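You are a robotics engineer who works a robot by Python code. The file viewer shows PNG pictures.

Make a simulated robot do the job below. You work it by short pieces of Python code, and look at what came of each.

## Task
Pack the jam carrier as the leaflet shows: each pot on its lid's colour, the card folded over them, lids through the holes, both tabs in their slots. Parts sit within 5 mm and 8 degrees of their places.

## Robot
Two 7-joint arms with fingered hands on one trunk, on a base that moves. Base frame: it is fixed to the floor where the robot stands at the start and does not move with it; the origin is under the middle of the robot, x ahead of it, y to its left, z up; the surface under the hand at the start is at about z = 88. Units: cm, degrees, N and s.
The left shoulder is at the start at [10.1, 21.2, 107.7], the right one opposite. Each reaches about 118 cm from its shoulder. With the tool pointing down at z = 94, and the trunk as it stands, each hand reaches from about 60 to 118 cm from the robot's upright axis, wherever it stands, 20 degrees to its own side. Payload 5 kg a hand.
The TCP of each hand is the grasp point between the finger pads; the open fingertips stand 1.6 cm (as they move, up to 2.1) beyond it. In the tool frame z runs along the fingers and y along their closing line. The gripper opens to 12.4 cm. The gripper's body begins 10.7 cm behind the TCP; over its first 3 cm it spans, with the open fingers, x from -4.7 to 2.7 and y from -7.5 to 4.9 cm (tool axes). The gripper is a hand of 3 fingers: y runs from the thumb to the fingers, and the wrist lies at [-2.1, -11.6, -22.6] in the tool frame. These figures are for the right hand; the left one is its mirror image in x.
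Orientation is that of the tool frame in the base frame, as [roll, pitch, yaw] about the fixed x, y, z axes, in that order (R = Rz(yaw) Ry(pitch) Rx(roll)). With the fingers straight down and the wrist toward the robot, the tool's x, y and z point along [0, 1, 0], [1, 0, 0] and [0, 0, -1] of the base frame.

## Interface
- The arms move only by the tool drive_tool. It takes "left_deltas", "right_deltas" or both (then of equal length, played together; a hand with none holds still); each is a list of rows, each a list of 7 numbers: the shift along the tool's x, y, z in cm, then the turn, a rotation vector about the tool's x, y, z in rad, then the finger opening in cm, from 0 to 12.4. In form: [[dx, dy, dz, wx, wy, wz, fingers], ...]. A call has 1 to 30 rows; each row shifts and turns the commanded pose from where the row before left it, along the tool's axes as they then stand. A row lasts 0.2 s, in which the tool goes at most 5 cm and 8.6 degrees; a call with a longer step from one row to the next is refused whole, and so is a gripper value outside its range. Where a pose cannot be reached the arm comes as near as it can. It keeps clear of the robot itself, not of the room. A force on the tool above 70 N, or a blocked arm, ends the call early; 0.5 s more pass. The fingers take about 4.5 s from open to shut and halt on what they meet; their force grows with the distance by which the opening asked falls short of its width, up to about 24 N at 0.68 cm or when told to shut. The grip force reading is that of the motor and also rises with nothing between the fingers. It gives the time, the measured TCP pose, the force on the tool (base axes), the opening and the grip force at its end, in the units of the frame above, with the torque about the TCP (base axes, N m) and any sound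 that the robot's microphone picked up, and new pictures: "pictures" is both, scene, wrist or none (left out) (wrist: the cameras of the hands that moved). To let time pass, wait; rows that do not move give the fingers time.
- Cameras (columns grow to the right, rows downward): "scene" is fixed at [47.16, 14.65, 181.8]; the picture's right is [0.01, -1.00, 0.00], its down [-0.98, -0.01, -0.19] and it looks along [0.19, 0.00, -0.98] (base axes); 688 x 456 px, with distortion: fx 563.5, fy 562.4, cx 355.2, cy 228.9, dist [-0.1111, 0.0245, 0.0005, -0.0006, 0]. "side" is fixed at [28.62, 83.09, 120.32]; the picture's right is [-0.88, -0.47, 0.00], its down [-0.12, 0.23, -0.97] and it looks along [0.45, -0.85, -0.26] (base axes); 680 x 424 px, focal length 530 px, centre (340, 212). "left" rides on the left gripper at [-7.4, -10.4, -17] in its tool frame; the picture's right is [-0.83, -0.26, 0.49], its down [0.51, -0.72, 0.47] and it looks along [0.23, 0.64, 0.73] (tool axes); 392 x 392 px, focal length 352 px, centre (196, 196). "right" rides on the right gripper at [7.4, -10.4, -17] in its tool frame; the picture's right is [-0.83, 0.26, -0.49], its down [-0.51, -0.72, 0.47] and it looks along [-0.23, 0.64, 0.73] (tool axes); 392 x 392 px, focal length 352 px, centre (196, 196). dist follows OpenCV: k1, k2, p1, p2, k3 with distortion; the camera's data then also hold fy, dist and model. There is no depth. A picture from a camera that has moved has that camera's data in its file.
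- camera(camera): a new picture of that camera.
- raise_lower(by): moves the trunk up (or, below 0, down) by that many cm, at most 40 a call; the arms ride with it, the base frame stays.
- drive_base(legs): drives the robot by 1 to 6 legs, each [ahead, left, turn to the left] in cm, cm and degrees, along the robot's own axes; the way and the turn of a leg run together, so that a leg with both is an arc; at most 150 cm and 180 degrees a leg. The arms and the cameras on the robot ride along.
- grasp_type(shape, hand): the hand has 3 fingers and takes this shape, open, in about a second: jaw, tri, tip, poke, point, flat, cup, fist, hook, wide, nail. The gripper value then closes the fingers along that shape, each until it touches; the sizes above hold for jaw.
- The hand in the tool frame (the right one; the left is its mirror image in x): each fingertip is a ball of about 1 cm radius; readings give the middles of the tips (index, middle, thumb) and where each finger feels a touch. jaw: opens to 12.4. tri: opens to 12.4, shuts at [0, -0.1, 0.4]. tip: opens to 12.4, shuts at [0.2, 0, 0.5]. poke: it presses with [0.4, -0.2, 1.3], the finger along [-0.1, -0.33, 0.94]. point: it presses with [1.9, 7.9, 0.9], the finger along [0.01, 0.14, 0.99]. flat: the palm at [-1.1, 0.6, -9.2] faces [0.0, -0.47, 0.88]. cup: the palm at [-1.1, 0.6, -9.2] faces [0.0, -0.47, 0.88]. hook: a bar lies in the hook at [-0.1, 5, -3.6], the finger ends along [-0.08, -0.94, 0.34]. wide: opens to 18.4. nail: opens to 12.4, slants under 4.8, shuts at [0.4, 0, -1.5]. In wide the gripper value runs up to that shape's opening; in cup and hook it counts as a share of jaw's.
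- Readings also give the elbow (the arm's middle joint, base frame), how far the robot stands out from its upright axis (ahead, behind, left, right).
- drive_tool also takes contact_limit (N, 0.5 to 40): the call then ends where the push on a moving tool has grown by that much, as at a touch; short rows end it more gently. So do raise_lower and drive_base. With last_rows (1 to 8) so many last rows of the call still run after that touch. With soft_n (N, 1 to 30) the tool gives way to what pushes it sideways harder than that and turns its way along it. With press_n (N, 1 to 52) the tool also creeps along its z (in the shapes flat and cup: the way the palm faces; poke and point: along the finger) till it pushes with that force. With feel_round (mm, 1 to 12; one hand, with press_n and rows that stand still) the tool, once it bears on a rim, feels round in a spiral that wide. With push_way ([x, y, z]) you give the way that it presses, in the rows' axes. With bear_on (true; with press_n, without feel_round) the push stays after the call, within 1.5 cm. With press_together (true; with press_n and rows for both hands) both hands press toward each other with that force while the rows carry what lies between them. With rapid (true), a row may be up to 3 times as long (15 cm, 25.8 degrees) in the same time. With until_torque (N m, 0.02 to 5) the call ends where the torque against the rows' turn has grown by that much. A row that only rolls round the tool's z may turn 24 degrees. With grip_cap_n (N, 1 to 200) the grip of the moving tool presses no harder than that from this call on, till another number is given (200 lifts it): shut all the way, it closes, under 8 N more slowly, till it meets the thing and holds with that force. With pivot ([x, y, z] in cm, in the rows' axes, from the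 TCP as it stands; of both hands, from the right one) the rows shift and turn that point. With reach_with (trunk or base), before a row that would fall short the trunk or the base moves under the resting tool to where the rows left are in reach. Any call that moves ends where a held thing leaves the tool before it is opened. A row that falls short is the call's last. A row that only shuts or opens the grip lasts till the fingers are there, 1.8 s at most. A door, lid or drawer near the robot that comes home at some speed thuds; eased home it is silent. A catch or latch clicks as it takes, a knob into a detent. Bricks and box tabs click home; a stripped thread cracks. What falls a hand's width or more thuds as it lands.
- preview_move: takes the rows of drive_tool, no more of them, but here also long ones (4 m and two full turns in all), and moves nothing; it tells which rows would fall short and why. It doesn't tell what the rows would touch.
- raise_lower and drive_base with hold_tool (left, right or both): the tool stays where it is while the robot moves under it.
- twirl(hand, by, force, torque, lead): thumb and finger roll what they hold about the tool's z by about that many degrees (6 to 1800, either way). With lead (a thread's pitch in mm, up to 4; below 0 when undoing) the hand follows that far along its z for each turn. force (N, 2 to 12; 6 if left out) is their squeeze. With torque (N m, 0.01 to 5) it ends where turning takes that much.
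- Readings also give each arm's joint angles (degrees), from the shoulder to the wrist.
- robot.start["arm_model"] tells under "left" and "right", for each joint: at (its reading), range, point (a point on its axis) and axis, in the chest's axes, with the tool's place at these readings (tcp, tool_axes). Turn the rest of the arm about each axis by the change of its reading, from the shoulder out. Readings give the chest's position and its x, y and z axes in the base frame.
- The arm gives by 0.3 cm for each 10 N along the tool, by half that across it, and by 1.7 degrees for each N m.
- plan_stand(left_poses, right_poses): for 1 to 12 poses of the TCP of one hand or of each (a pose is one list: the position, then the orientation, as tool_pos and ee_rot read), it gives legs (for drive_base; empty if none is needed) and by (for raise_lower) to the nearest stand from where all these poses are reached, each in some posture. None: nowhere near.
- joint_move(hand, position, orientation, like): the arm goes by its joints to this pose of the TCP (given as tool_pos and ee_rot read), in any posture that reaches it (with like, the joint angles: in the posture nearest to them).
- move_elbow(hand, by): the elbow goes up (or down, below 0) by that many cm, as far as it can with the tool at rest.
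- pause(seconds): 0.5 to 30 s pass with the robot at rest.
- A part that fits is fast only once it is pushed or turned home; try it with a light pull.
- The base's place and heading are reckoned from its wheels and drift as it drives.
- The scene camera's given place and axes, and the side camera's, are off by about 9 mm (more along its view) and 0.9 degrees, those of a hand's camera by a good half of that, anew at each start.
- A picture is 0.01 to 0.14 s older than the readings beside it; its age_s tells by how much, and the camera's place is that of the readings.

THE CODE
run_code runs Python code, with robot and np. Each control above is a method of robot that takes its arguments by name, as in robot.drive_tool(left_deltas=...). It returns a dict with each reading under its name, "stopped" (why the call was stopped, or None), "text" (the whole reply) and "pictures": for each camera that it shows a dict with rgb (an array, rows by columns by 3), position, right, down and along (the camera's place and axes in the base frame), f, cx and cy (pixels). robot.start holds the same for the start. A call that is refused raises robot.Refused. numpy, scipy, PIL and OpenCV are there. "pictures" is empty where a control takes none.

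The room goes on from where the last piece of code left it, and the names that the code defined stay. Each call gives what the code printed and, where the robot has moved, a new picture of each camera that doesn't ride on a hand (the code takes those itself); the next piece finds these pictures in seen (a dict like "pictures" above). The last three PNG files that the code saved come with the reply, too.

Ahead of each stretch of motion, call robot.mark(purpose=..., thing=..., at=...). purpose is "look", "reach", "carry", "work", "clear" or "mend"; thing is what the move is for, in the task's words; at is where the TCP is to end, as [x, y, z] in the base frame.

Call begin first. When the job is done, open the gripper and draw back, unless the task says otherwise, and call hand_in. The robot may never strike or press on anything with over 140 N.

Request:
begin()

```text
The code runs in /workdir/runs/start0.
clock: 0.0
left_tool_pos: [55.74, 43.01, 112.37]
left_ee_rot: [180.0, -0.1, 90.0]
left_force: [0.0, 0.3, -0.3]
left_torque: [0.0, -0.03, -0.01]
left_width: 12.37
left_grasp_force: 0.1
left_shape: jaw
left_fingertips: [[-0.96, 7.08, 0.36], [1.65, 7.06, 0.46], [-0.08, -7.25, 0.32]]
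left_joint angles: [51.5, 98.0, 19.3, 123.9, 94.5, -83.5, 36.5]
left_elbow: [11.28, 68.39, 116.2]
right_tool_pos: [78.82, -8.33, 115.66]
right_ee_rot: [179.9, -0.1, 90.0]
right_force: [0.1, 0.7, 0.5]
right_torque: [-0.02, 0.01, -0.01]
right_width: 12.36
right_grasp_force: 0.1
right_shape: jaw
right_fingertips: [[0.91, 7.07, 0.4], [-1.66, 7.19, 0.46], [0.01, -7.24, 0.21]]
right_joint angles: [122.8, 25.6, -44.3, 98.3, 53.8, -115.2, 49.3]
right_elbow: [54.52, -39.61, 107.25]
trunk travel left (down, up): [-26.6, 29.8]
robot x, y, heading: [-0.01, -0.16, -0.0]
stands out: [88.4, 29.8, 77.1, 48.9]
chest position: [8.4, -0.12, 108.9]
chest axes: [[0.8028, 0.0, -0.5963], [0.0, 1.0, 0.0], [0.5963, 0.0, 0.8028]]
at 0 s; pictures: scene, side
```

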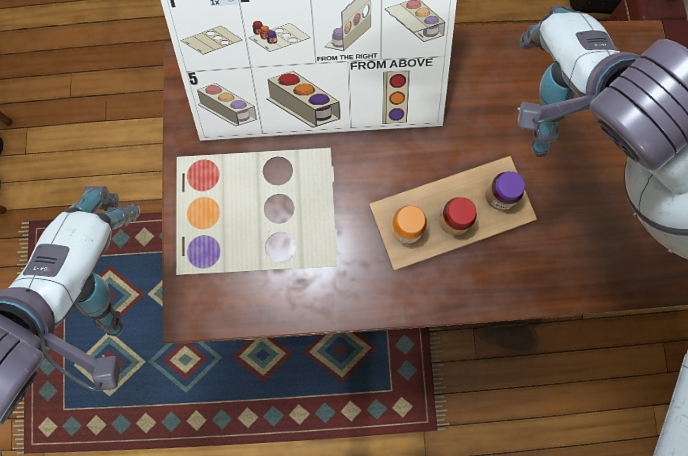

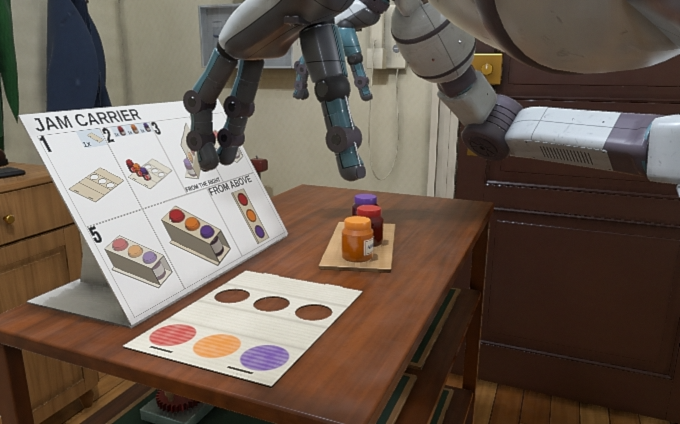

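```python
from PIL import Image
import cv2
print(robot.start.keys())
P=robot.start['pictures']
for k,v in P.items():
    print(k,{a:b for a,b in v.items() if a!='rgb'})
def crop(p,box,s,name):
    im=Image.fromarray(p['rgb'] if isinstance(p,dict) else p).crop(box)
    im=im.resize((int(im.width*s),int(im.height*s)),Image.LANCZOS); im.save(name)
crop(P['scene'],(150,0,470,150),4,'a.png')
crop(P['side'],(10,90,310,340),4,'b.png')
crop(P['scene'],(160,130,560,300),3.5,'c.png')
print(robot.start['arm_model'])
```

```text
dict_keys(['stopped', 'text', 'clock', 'left_tool_pos', 'left_ee_rot', 'left_force', 'left_torque', 'left_width', 'left_grasp_force', 'left_shape', 'left_fingertips', 'left_joint angles', 'left_elbow', 'right_tool_pos', 'right_ee_rot', 'right_force', 'right_torque', 'right_width', 'right_grasp_force', 'right_shape', 'right_fingertips', 'right_joint angles', 'right_elbow', 'trunk travel left (down, up)', 'robot x, y, heading', 'stands out', 'chest position', 'chest axes', 'pictures', 'arm_model'])
scene {'position': array([ 47.16,  14.65, 181.8 ]), 'right': array([ 0.0074, -1.    ,  0.    ]), 'down': array([-0.9814, -0.0073, -0.192 ]), 'along': array([ 0.192 ,  0.0014, -0.9814]), 'f': 563.5, 'cx': 355.2, 'cy': 228.9, 'fy': 562.4, 'dist': array([-0.1111,  0.0245,  0.0005, -0.0006,  0.    ]), 'model': 'radial', 'age_s': 0.086}
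right {'position': array([ 68.62,  -0.96, 132.68]), 'right': array([ 0.2612, -0.8294,  0.4939]), 'down': array([-0.7213, -0.5078, -0.4711]), 'along': array([ 0.6415, -0.2332, -0.7309]), 'f': 351.6, 'cx': 196.0, 'cy': 196.0, 'age_s': 0.087}
left {'position': array([ 45.44,  35.71, 129.42]), 'right': array([-0.2609, -0.8298, -0.4932]), 'down': array([-0.7215,  0.507 , -0.4716]), 'along': array([ 0.6415,  0.2329, -0.731 ]), 'f': 351.6, 'cx': 196.0, 'cy': 196.0, 'age_s': 0.091}
side {'position': array([ 28.62,  83.09, 120.32]), 'right': array([-0.8832, -0.469 ,  0.    ]), 'down': array([-0.1227,  0.231 , -0.9652]), 'along': array([ 0.4526, -0.8525, -0.2615]), 'f': 530.3, 'cx': 340.0, 'cy': 212.0, 'age_s': 0.079}
{'left': {'at': [51.51, 97.98, 19.34, 123.87, 94.54, -83.47, 36.45], 'range': [[-66.0, 170.0], [-23.0, 147.0], [-147.0, 147.0], [2.0, 144.0], [-164.0, 164.0], [-115.0, 115.0], [-172.0, 172.0]], 'point': [[2.0, 12.79, 0.0], [2.0, 21.17, 0.0], [0.44, 35.39, 1.24], [-2.01, 68.38, 7.52], [3.06, 62.91, 20.04], [13.11, 45.19, 42.1], [18.39, 45.19, 40.55]], 'axis': [[0.0, -1.0, 0.0], [0.6223, 0.0, 0.7828], [0.1087, -0.9903, -0.0864], [0.9376, 0.131, -0.3222], [-0.3349, 0.5901, -0.7346], [-0.1679, -0.8045, -0.5697], [-0.9592, 0.0001, 0.2826]], 'slides': [False, False, False, False, False, False, False], 'tcp': [35.85, 43.05, 30.9], 'tool_axes': [[0.0, 1.0, -0.0003], [0.803, 0.0002, 0.596], [0.596, -0.0003, -0.803]]}, 'right': {'at': [122.76, 25.62, -44.33, 98.31, 53.84, -115.17, 49.27], 'range': [[-66.0, 170.0], [-23.0, 147.0], [-147.0, 147.0], [2.0, 144.0], [-164.0, 164.0], [-115.0, 115.0], [-172.0, 172.0]], 'point': [[2.0, -12.8, 0.0], [2.0, -21.17, 0.0], [12.88, -27.38, 7.0], [37.8, -39.59, 26.09], [37.01, -31.11, 37.92], [29.77, -10.51, 58.54], [35.04, -10.51, 56.98]], 'axis':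 [[0.0, -1.0, 0.0], [0.5411, 0.0, -0.8409], [0.7583, -0.4324, 0.4879], [-0.6382, -0.645, 0.4202], [-0.2413, 0.686, 0.6865], [0.2137, -0.6524, 0.7271], [0.9594, -0.0001, -0.2821]], 'slides': [False, False, False, False, False, False, False], 'tcp': [52.51, -8.38, 47.34], 'tool_axes': [[0.0001, 1.0, -0.0001], [0.8027, 0.0, 0.5964], [0.5964, -0.0001, -0.8027]]}}
at 0 s; pictures: a.png, b.png, c.png
```

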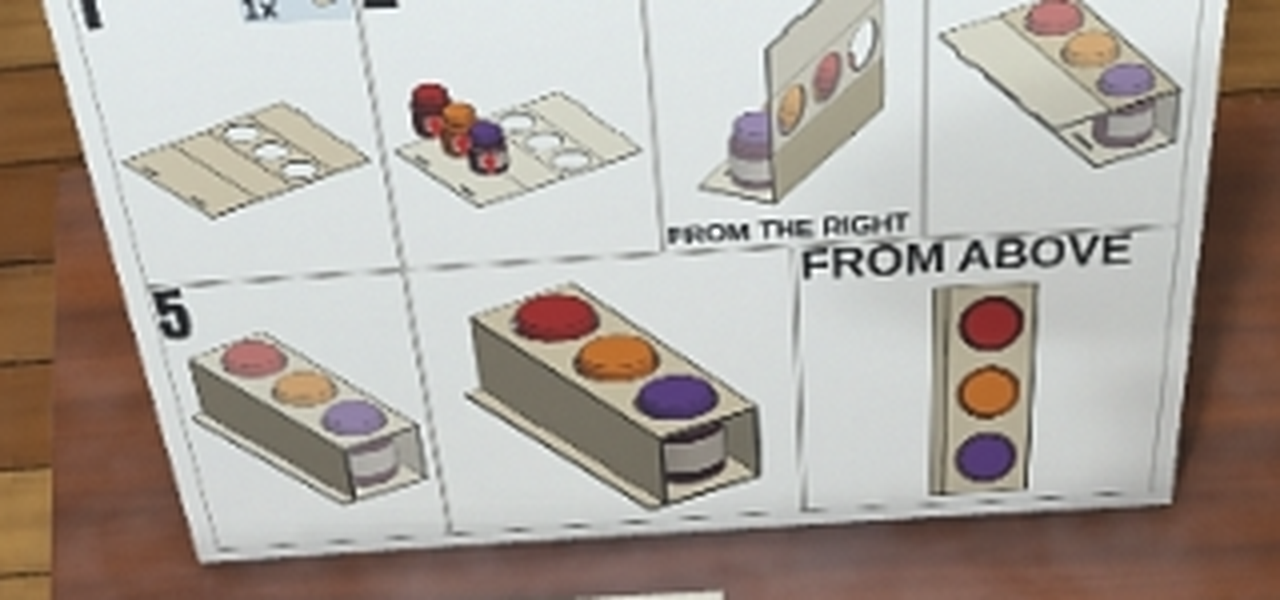

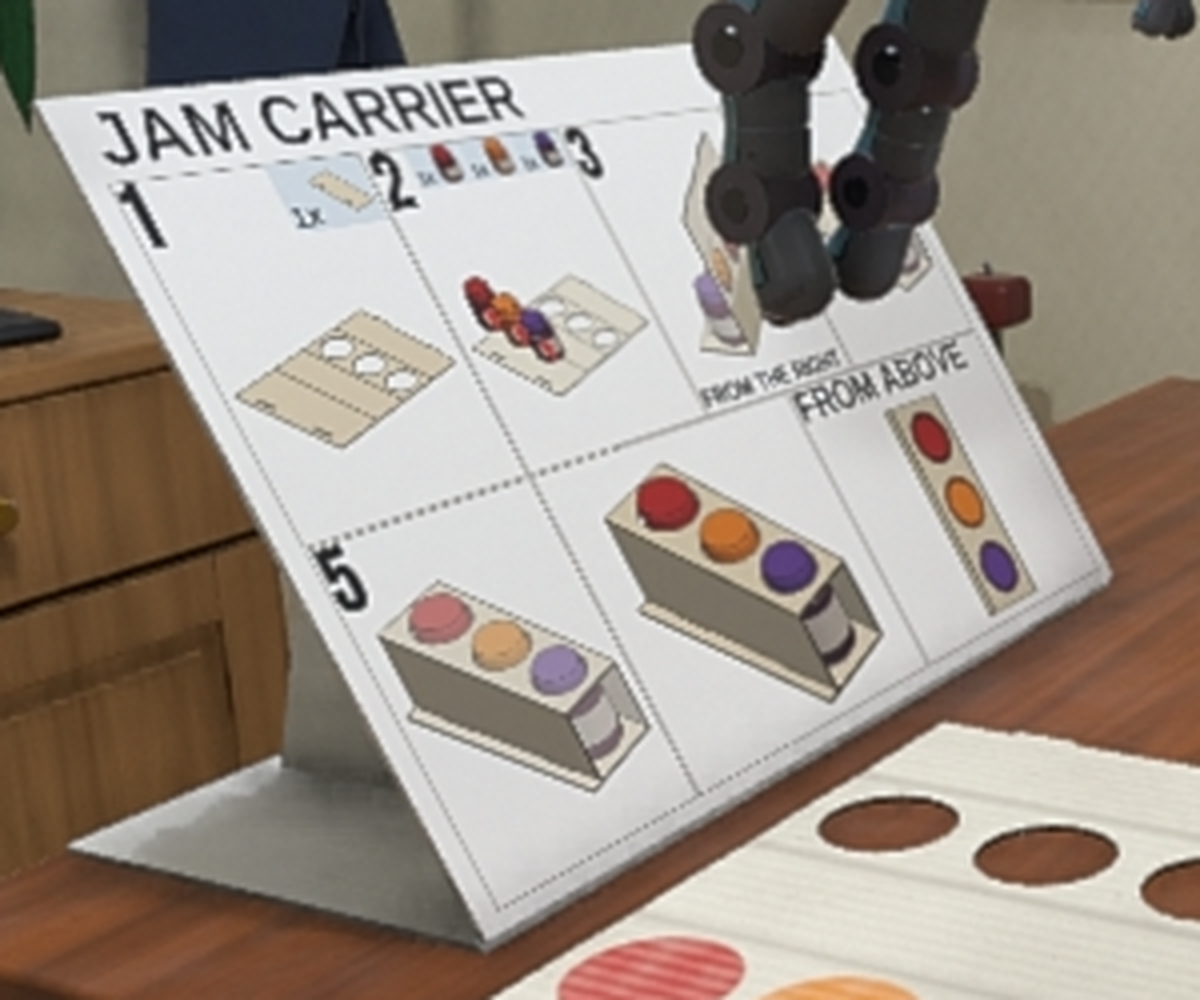

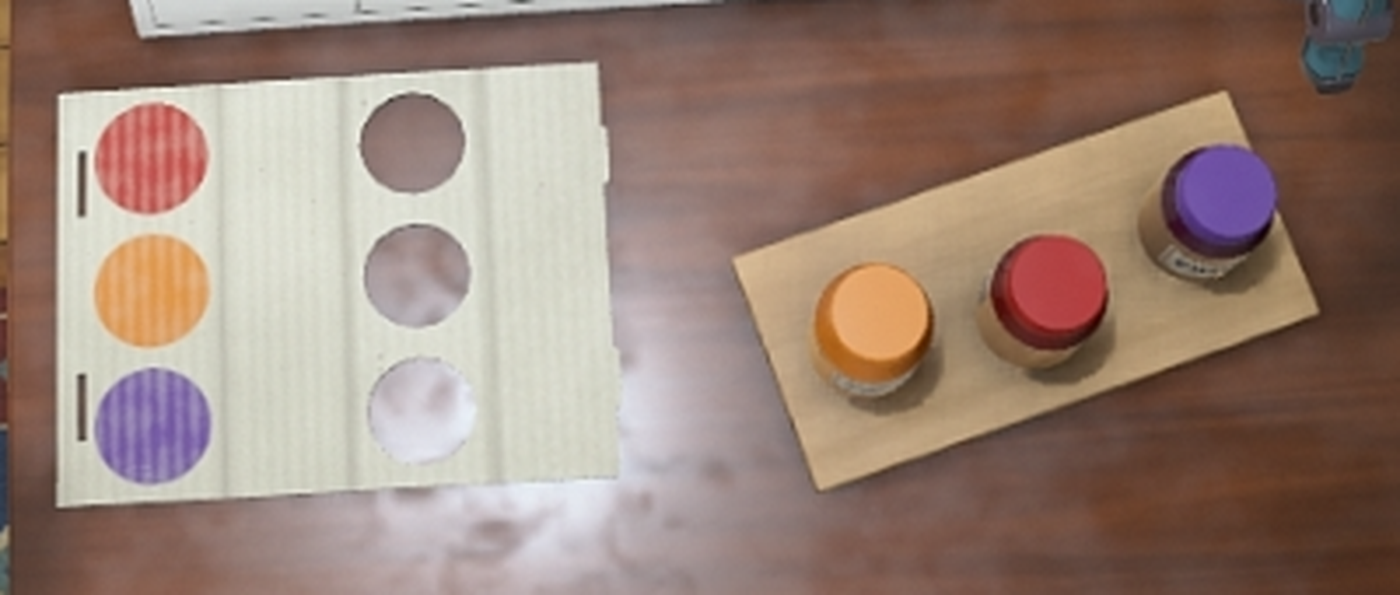

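```python
def avg(cam,n=6):
    ps=[robot.camera(camera=cam) for _ in range(n)]
    ps=[p['pictures'][cam] if 'pictures' in p else p for p in ps]
    p=dict(ps[-1]); p['rgb']=np.clip(np.mean([q['rgb'].astype(float) for q in ps],0),0,255).astype(np.uint8)
    return p
S=avg('scene'); D=avg('side'); L=avg('left',3); R=avg('right',3)
crop(D,(110,180,420,400),4.5,'a.png')
Image.fromarray(np.hstack([L['rgb'],R['rgb']])).resize((1568,784),Image.LANCZOS).save('b.png')
crop(S,(165,135,350,285),7,'c.png')
```

```text
at 0 s; pictures: a.png, b.png, c.png
```

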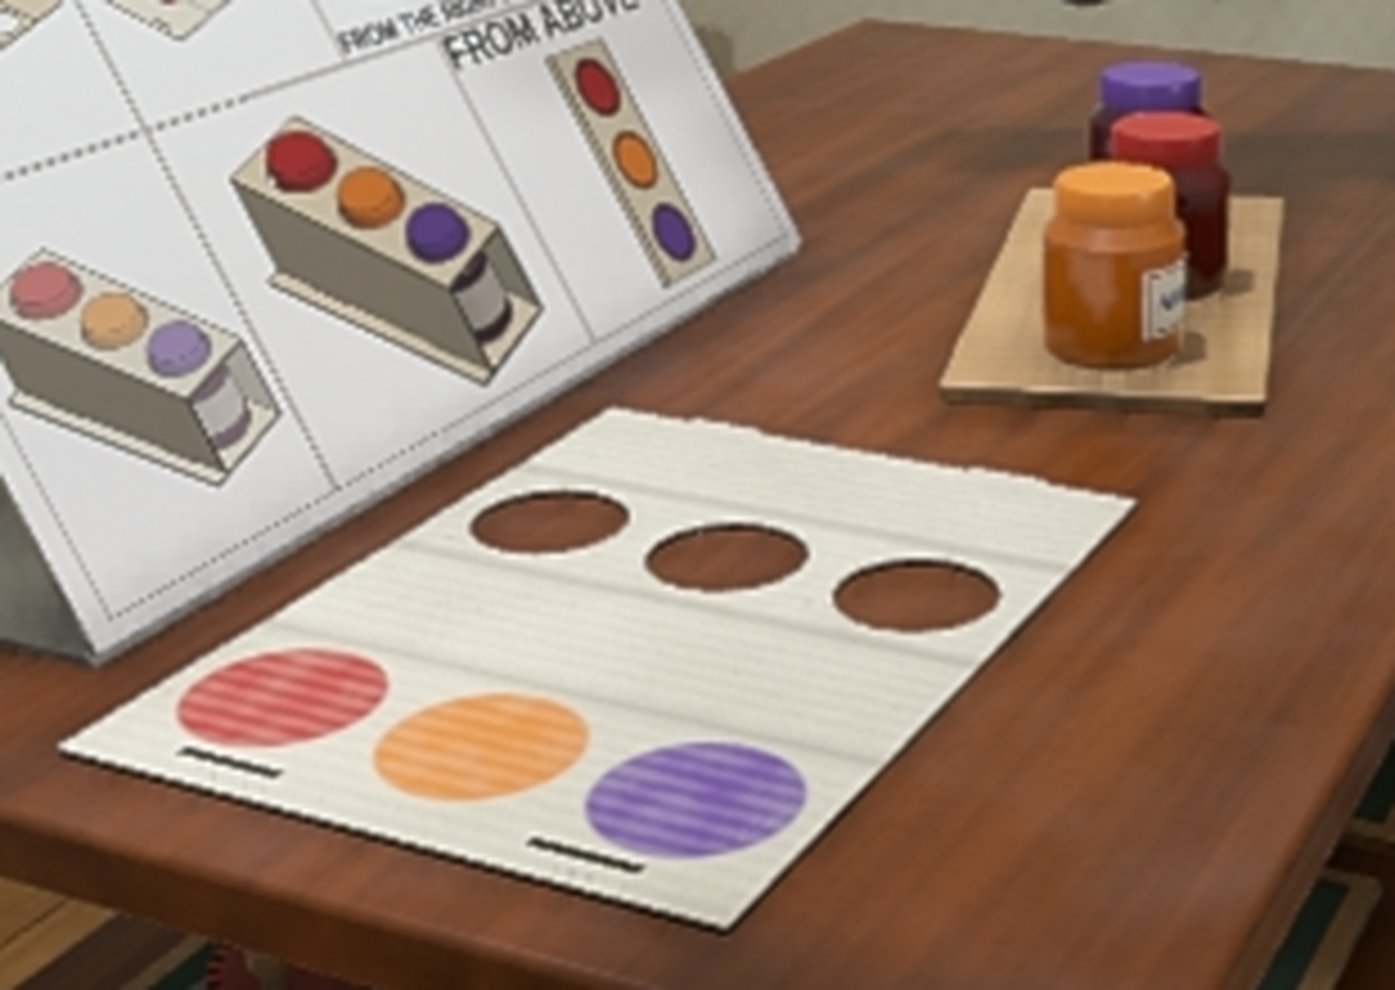

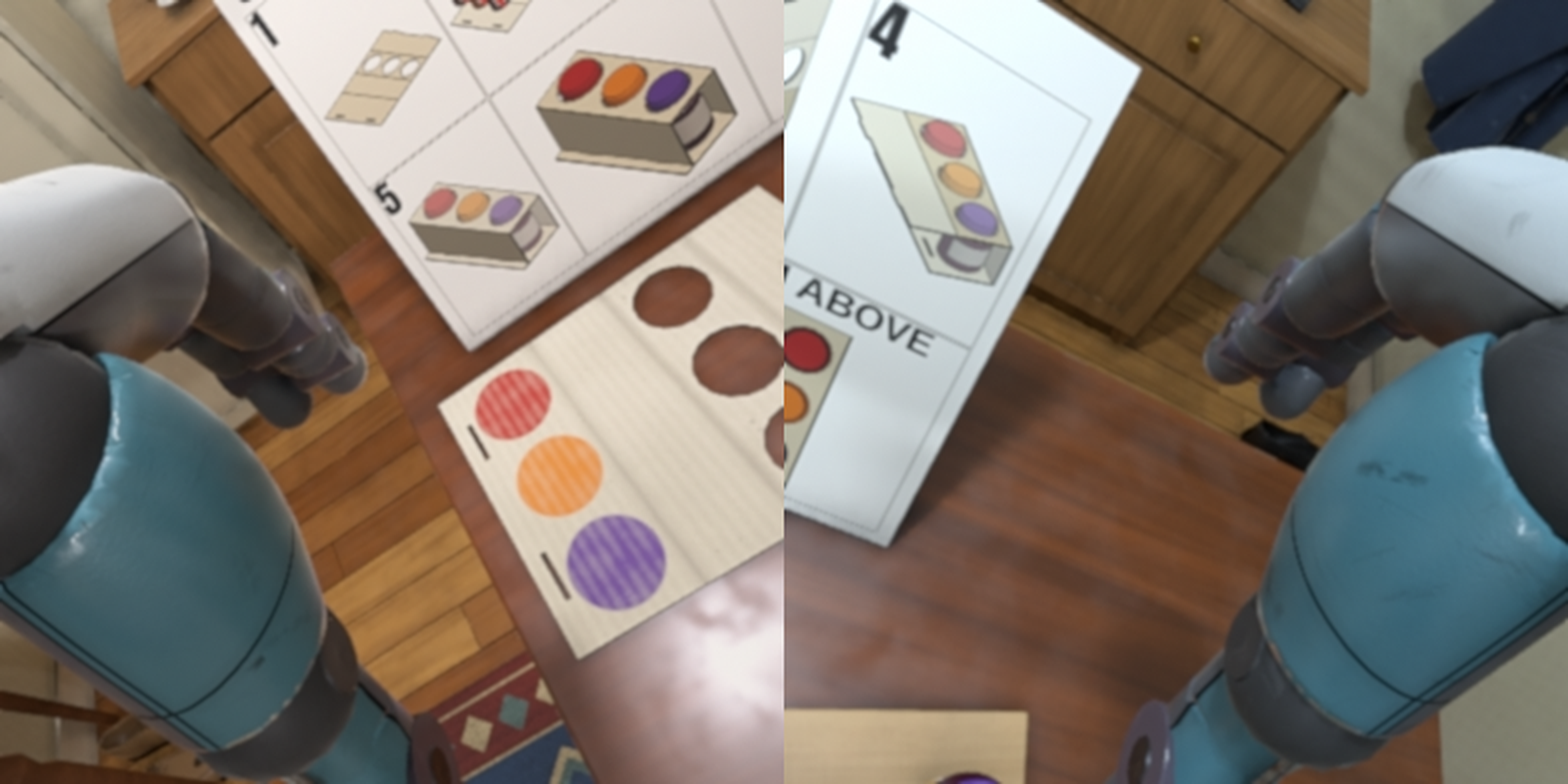

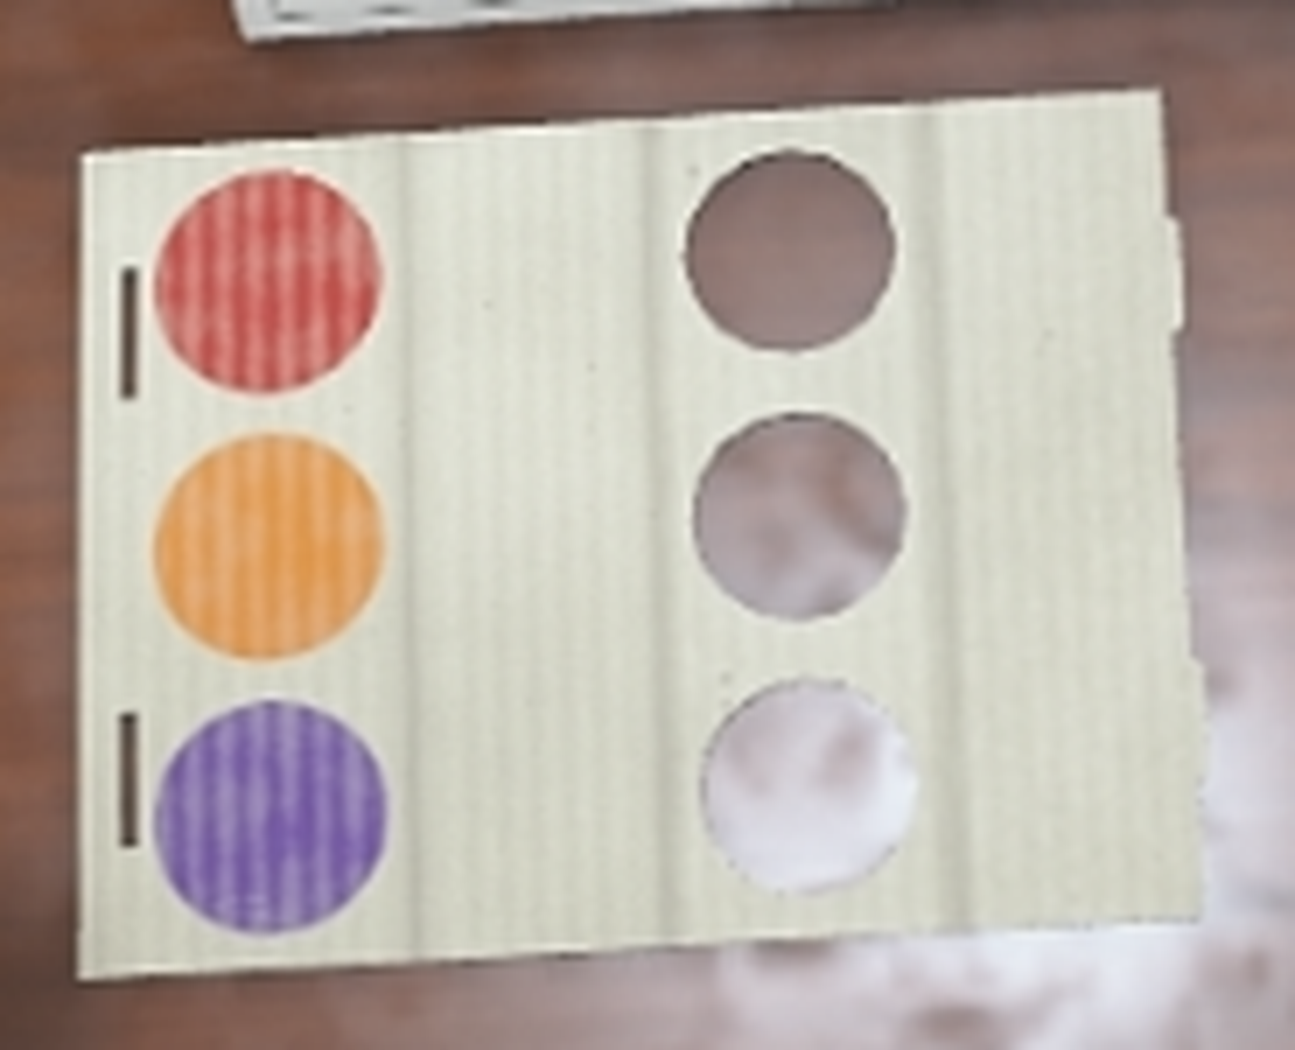

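```python
from scipy.spatial.transform import Rotation as Rot
from scipy.optimize import least_squares
np.set_printoptions(precision=2,suppress=True,linewidth=160)
def Rm(p): return np.array([p['right'],p['down'],p['along']],float)
def Km(p): return np.array([[p['f'],0,p['cx']],[0,p.get('fy',p['f']),p['cy']],[0,0,1.]])
def ray(p,uv):
    uv=np.array(uv,float).reshape(-1,1,2)
    n=cv2.undistortPoints(uv,Km(p),np.array(p.get('dist',np.zeros(5)),float)).reshape(-1,2)
    d=np.c_[n,np.ones(len(n))]@Rm(p)
    return d/np.linalg.norm(d,axis=1,keepdims=True)
def proj(p,X):
    X=np.array(X,float).reshape(-1,3)
    c=(X-p['position'])@Rm(p).T
    uv,_=cv2.projectPoints(c,np.zeros(3),np.zeros(3),Km(p),np.array(p.get('dist',np.zeros(5)),float))
    return uv.reshape(-1,2)
def onz(p,uv,z):
    d=ray(p,uv); return p['position']+d*((z-p['position'][2])/d[:,2:3])
def tri(obs):
    A=np.zeros((3,3));b=np.zeros(3)
    for p,uv in obs:
        d=ray(p,uv)[0];M=np.eye(3)-np.outer(d,d);A+=M;b+=M@p['position']
    X=np.linalg.solve(A,b)
    return X,[np.linalg.norm(np.cross(X-p['position'],ray(p,uv)[0])) for p,uv in obs]
# pixel coords (continuous, pixel edges at integers)
sc=lambda u,v:(165+u/7,135+v/7)
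sd=lambda u,v:(110+u/4.5,180+v/4.5)
lf=lambda u,v:(u/2,v/2)
pts={'FL':[(S,sc(81,154)),(D,sd(58,746)),(L,lf(438,404))],
'NL':[(S,sc(78,979)),(D,sd(727,929)),(L,lf(578,659))],
'FR':[(S,sc(1161,89)),(D,sd(610,407)),(L,lf(757,185))],
'NR':[(S,sc(1200,920)),(D,sd(1138,499))],
'red':[(S,sc(268,282)),(D,sd(283,697)),(L,lf(513,404))],
'org':[(S,sc(269,547)),(D,sd(481,746)),(L,lf(559,476))],
'pur':[(S,sc(271,817)),(D,sd(696,799)),(L,lf(616,562))],
'h1':[(S,sc(790,251)),(D,sd(550,521)),(L,lf(672,296))],
'h2':[(S,sc(799,516)),(D,sd(727,557))],
'h3':[(S,sc(809,785)),(D,sd(917,595))],
's1':[(S,sc(129,333)),(D,sd(231,762)),(L,lf(479,442))],
's2':[(S,sc(129,780)),(D,sd(586,855)),(L,lf(555,576))],
}
for k,o in pts.items():
    X,e=tri(o); print(k,X,np.array(e),[onz(p,uv,88.2)[0] for p,uv in o])
```

```text
FL [77.64 45.69 88.95] [0.4  0.26 0.16] [array([78.16, 46.29, 88.2 ]), array([78.44, 44.79, 88.2 ]), array([78.15, 45.72, 88.2 ])]
NL [57.18 44.19 88.92] [0.45 0.04 0.47] [array([57.35, 44.89, 88.2 ]), array([57.81, 43.37, 88.2 ]), array([57.27, 43.87, 88.2 ])]
FR [79.84 19.12 88.72] [0.09 0.07 0.08] [array([79.92, 19.14, 88.2 ]), array([80.69, 18.17, 88.2 ]), array([80.36, 18.84, 88.2 ])]
NR [59.17 17.93 88.85] [0.22 0.22] [array([59.04, 17.87, 88.2 ]), array([60.04, 16.61, 88.2 ])]
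red [74.4 40.8 88.8] [0.36 0.12 0.25] [array([74.81, 41.29, 88.2 ]), array([75.13, 39.98, 88.2 ]), array([74.67, 40.65, 88.2 ])]
org [67.74 40.33 88.83] [0.34 0.03 0.32] [array([68.04, 40.83, 88.2 ]), array([68.48, 39.5 , 88.2 ]), array([67.92, 40.1 , 88.2 ])]
pur [61.14 39.82 88.85] [0.39 0.07 0.44] [array([61.34, 40.39, 88.2 ]), array([61.84, 39.01, 88.2 ]), array([61.23, 39.46, 88.2 ])]
h1 [75.43 28.03 88.75] [0.16 0.05 0.17] [array([75.64, 28.26, 88.2 ]), array([76.16, 27.17, 88.2 ]), array([75.82, 27.75, 88.2 ])]
h2 [68.77 27.72 88.77] [0. 0.] [array([68.9, 27.8, 88.2]), array([69.5 , 26.73, 88.2 ])]
h3 [62.18 27.27 88.78] [0.04 0.04] [array([62.24, 27.33, 88.2 ]), array([62.85, 26.24, 88.2 ])]
s1 [73.   44.11 88.88] [0.44 0.19 0.26] [array([73.48, 44.72, 88.2 ]), array([73.74, 43.23, 88.2 ]), array([73.3 , 44.01, 88.2 ])]
s2 [61.96 43.32 88.95] [0.4  0.05 0.37] [array([62.22, 43.94, 88.2 ]), array([62.68, 42.41, 88.2 ]), array([62.13, 43.08, 88.2 ])]
at 0 s; pictures: none, as the robot has not moved
```

```python
from PIL import ImageDraw
def pose(r,h):
    return np.array(r[h+'_tool_pos'],float),Rot.from_euler('xyz',r[h+'_ee_rot'],degrees=True).as_matrix()
def tips(r,h):
    p,Rr=pose(r,h); return p+np.array(r[h+'_fingertips'])@Rr.T
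def view(p,box,s,name=None,pts=None,lines=None,balls=None):
    im=Image.fromarray(p['rgb']).crop(box); im=im.resize((int(im.width*s),int(im.height*s)),Image.BICUBIC)
    d=ImageDraw.Draw(im)
    T=lambda X:(proj(p,X)-np.array(box[:2]))*s
    if pts is not None:
        for u,v in T(pts): d.line([u-5,v,u+5,v],fill=(0,255,0)); d.line([u,v-5,u,v+5],fill=(0,255,0))
    for l in (lines or []): d.line([tuple(q) for q in T(l)],fill=(0,255,255))
    if balls is not None:
        for X in balls:
            u,v=T(X)[0]; r=p['f']*s/((X-p['position'])@p['along']); d.ellipse([u-r,v-r,u+r,v+r],outline=(255,255,0))
    if name: im.save(name)
    return im
def hcat(ims,name):
    W=sum(i.width for i in ims);H=max(i.height for i in ims);o=Image.new('RGB',(W,H));x=0
    for i in ims:o.paste(i,(x,0));x+=i.width
    o.save(name)
r0=robot.start
tp=np.vstack([tips(r0,'left'),tips(r0,'right')])
view(S,(360,145,550,280),7,'a.png')
hcat([view(D,(310,180,410,280),8),view(D,(180,60,400,200),4,balls=tp)],'b.png')
hcat([view(S,(60,170,160,350),5,balls=tp),view(S,(500,0,600,180),5,balls=tp)],'c.png')
```

```text
at 0 s; pictures: a.png, b.png, c.png
```

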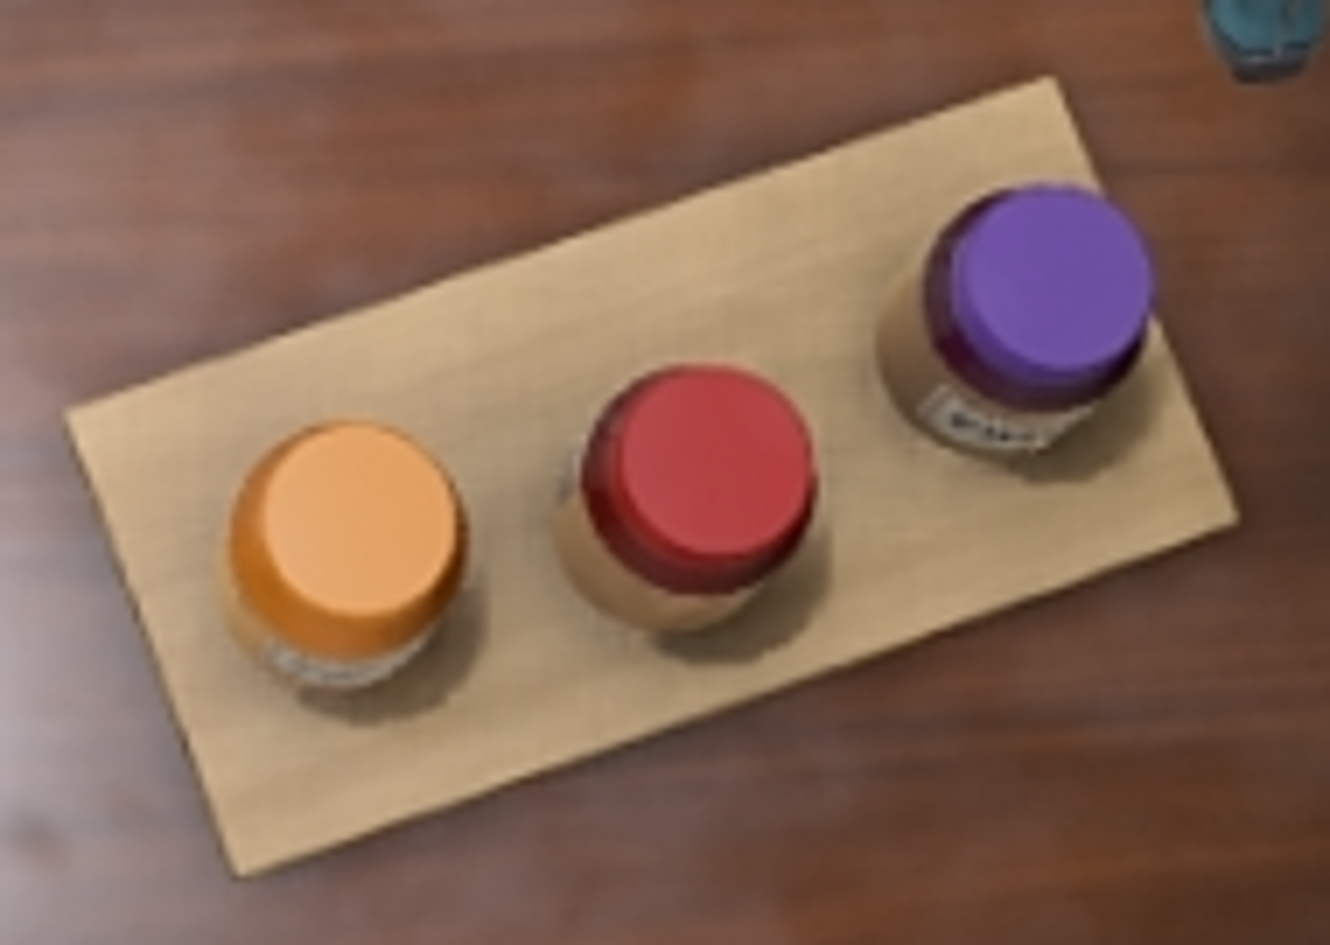

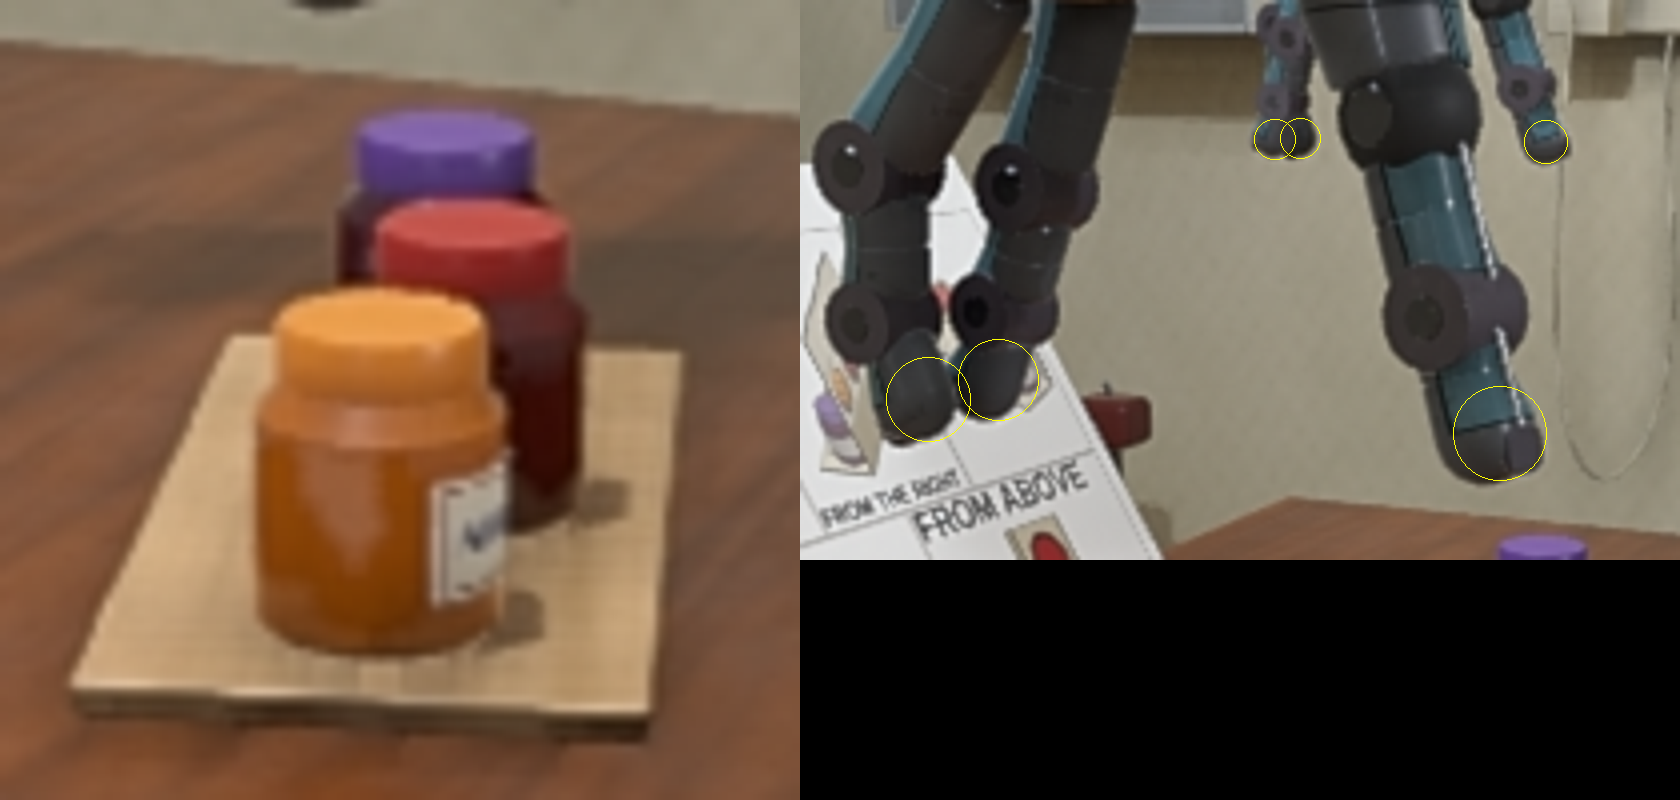

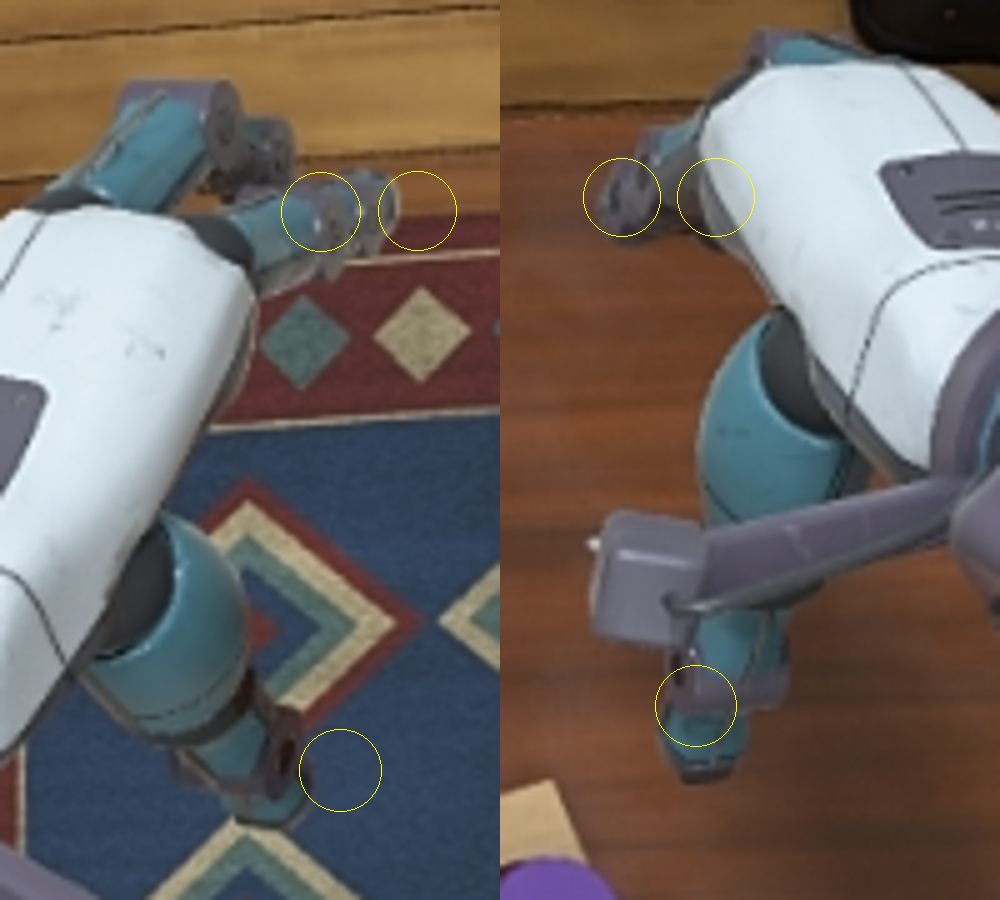

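```python
hcat([view(L,(100,130,220,250),6,balls=tp[:2]),view(R,(172,130,292,250),6,balls=tp[3:5])],'a.png')
view(R,(0,0,392,392),3,'b.png')
view(L,(150,60,392,350),4,'c.png')
```

```text
at 0 s; pictures: a.png, b.png, c.png
```

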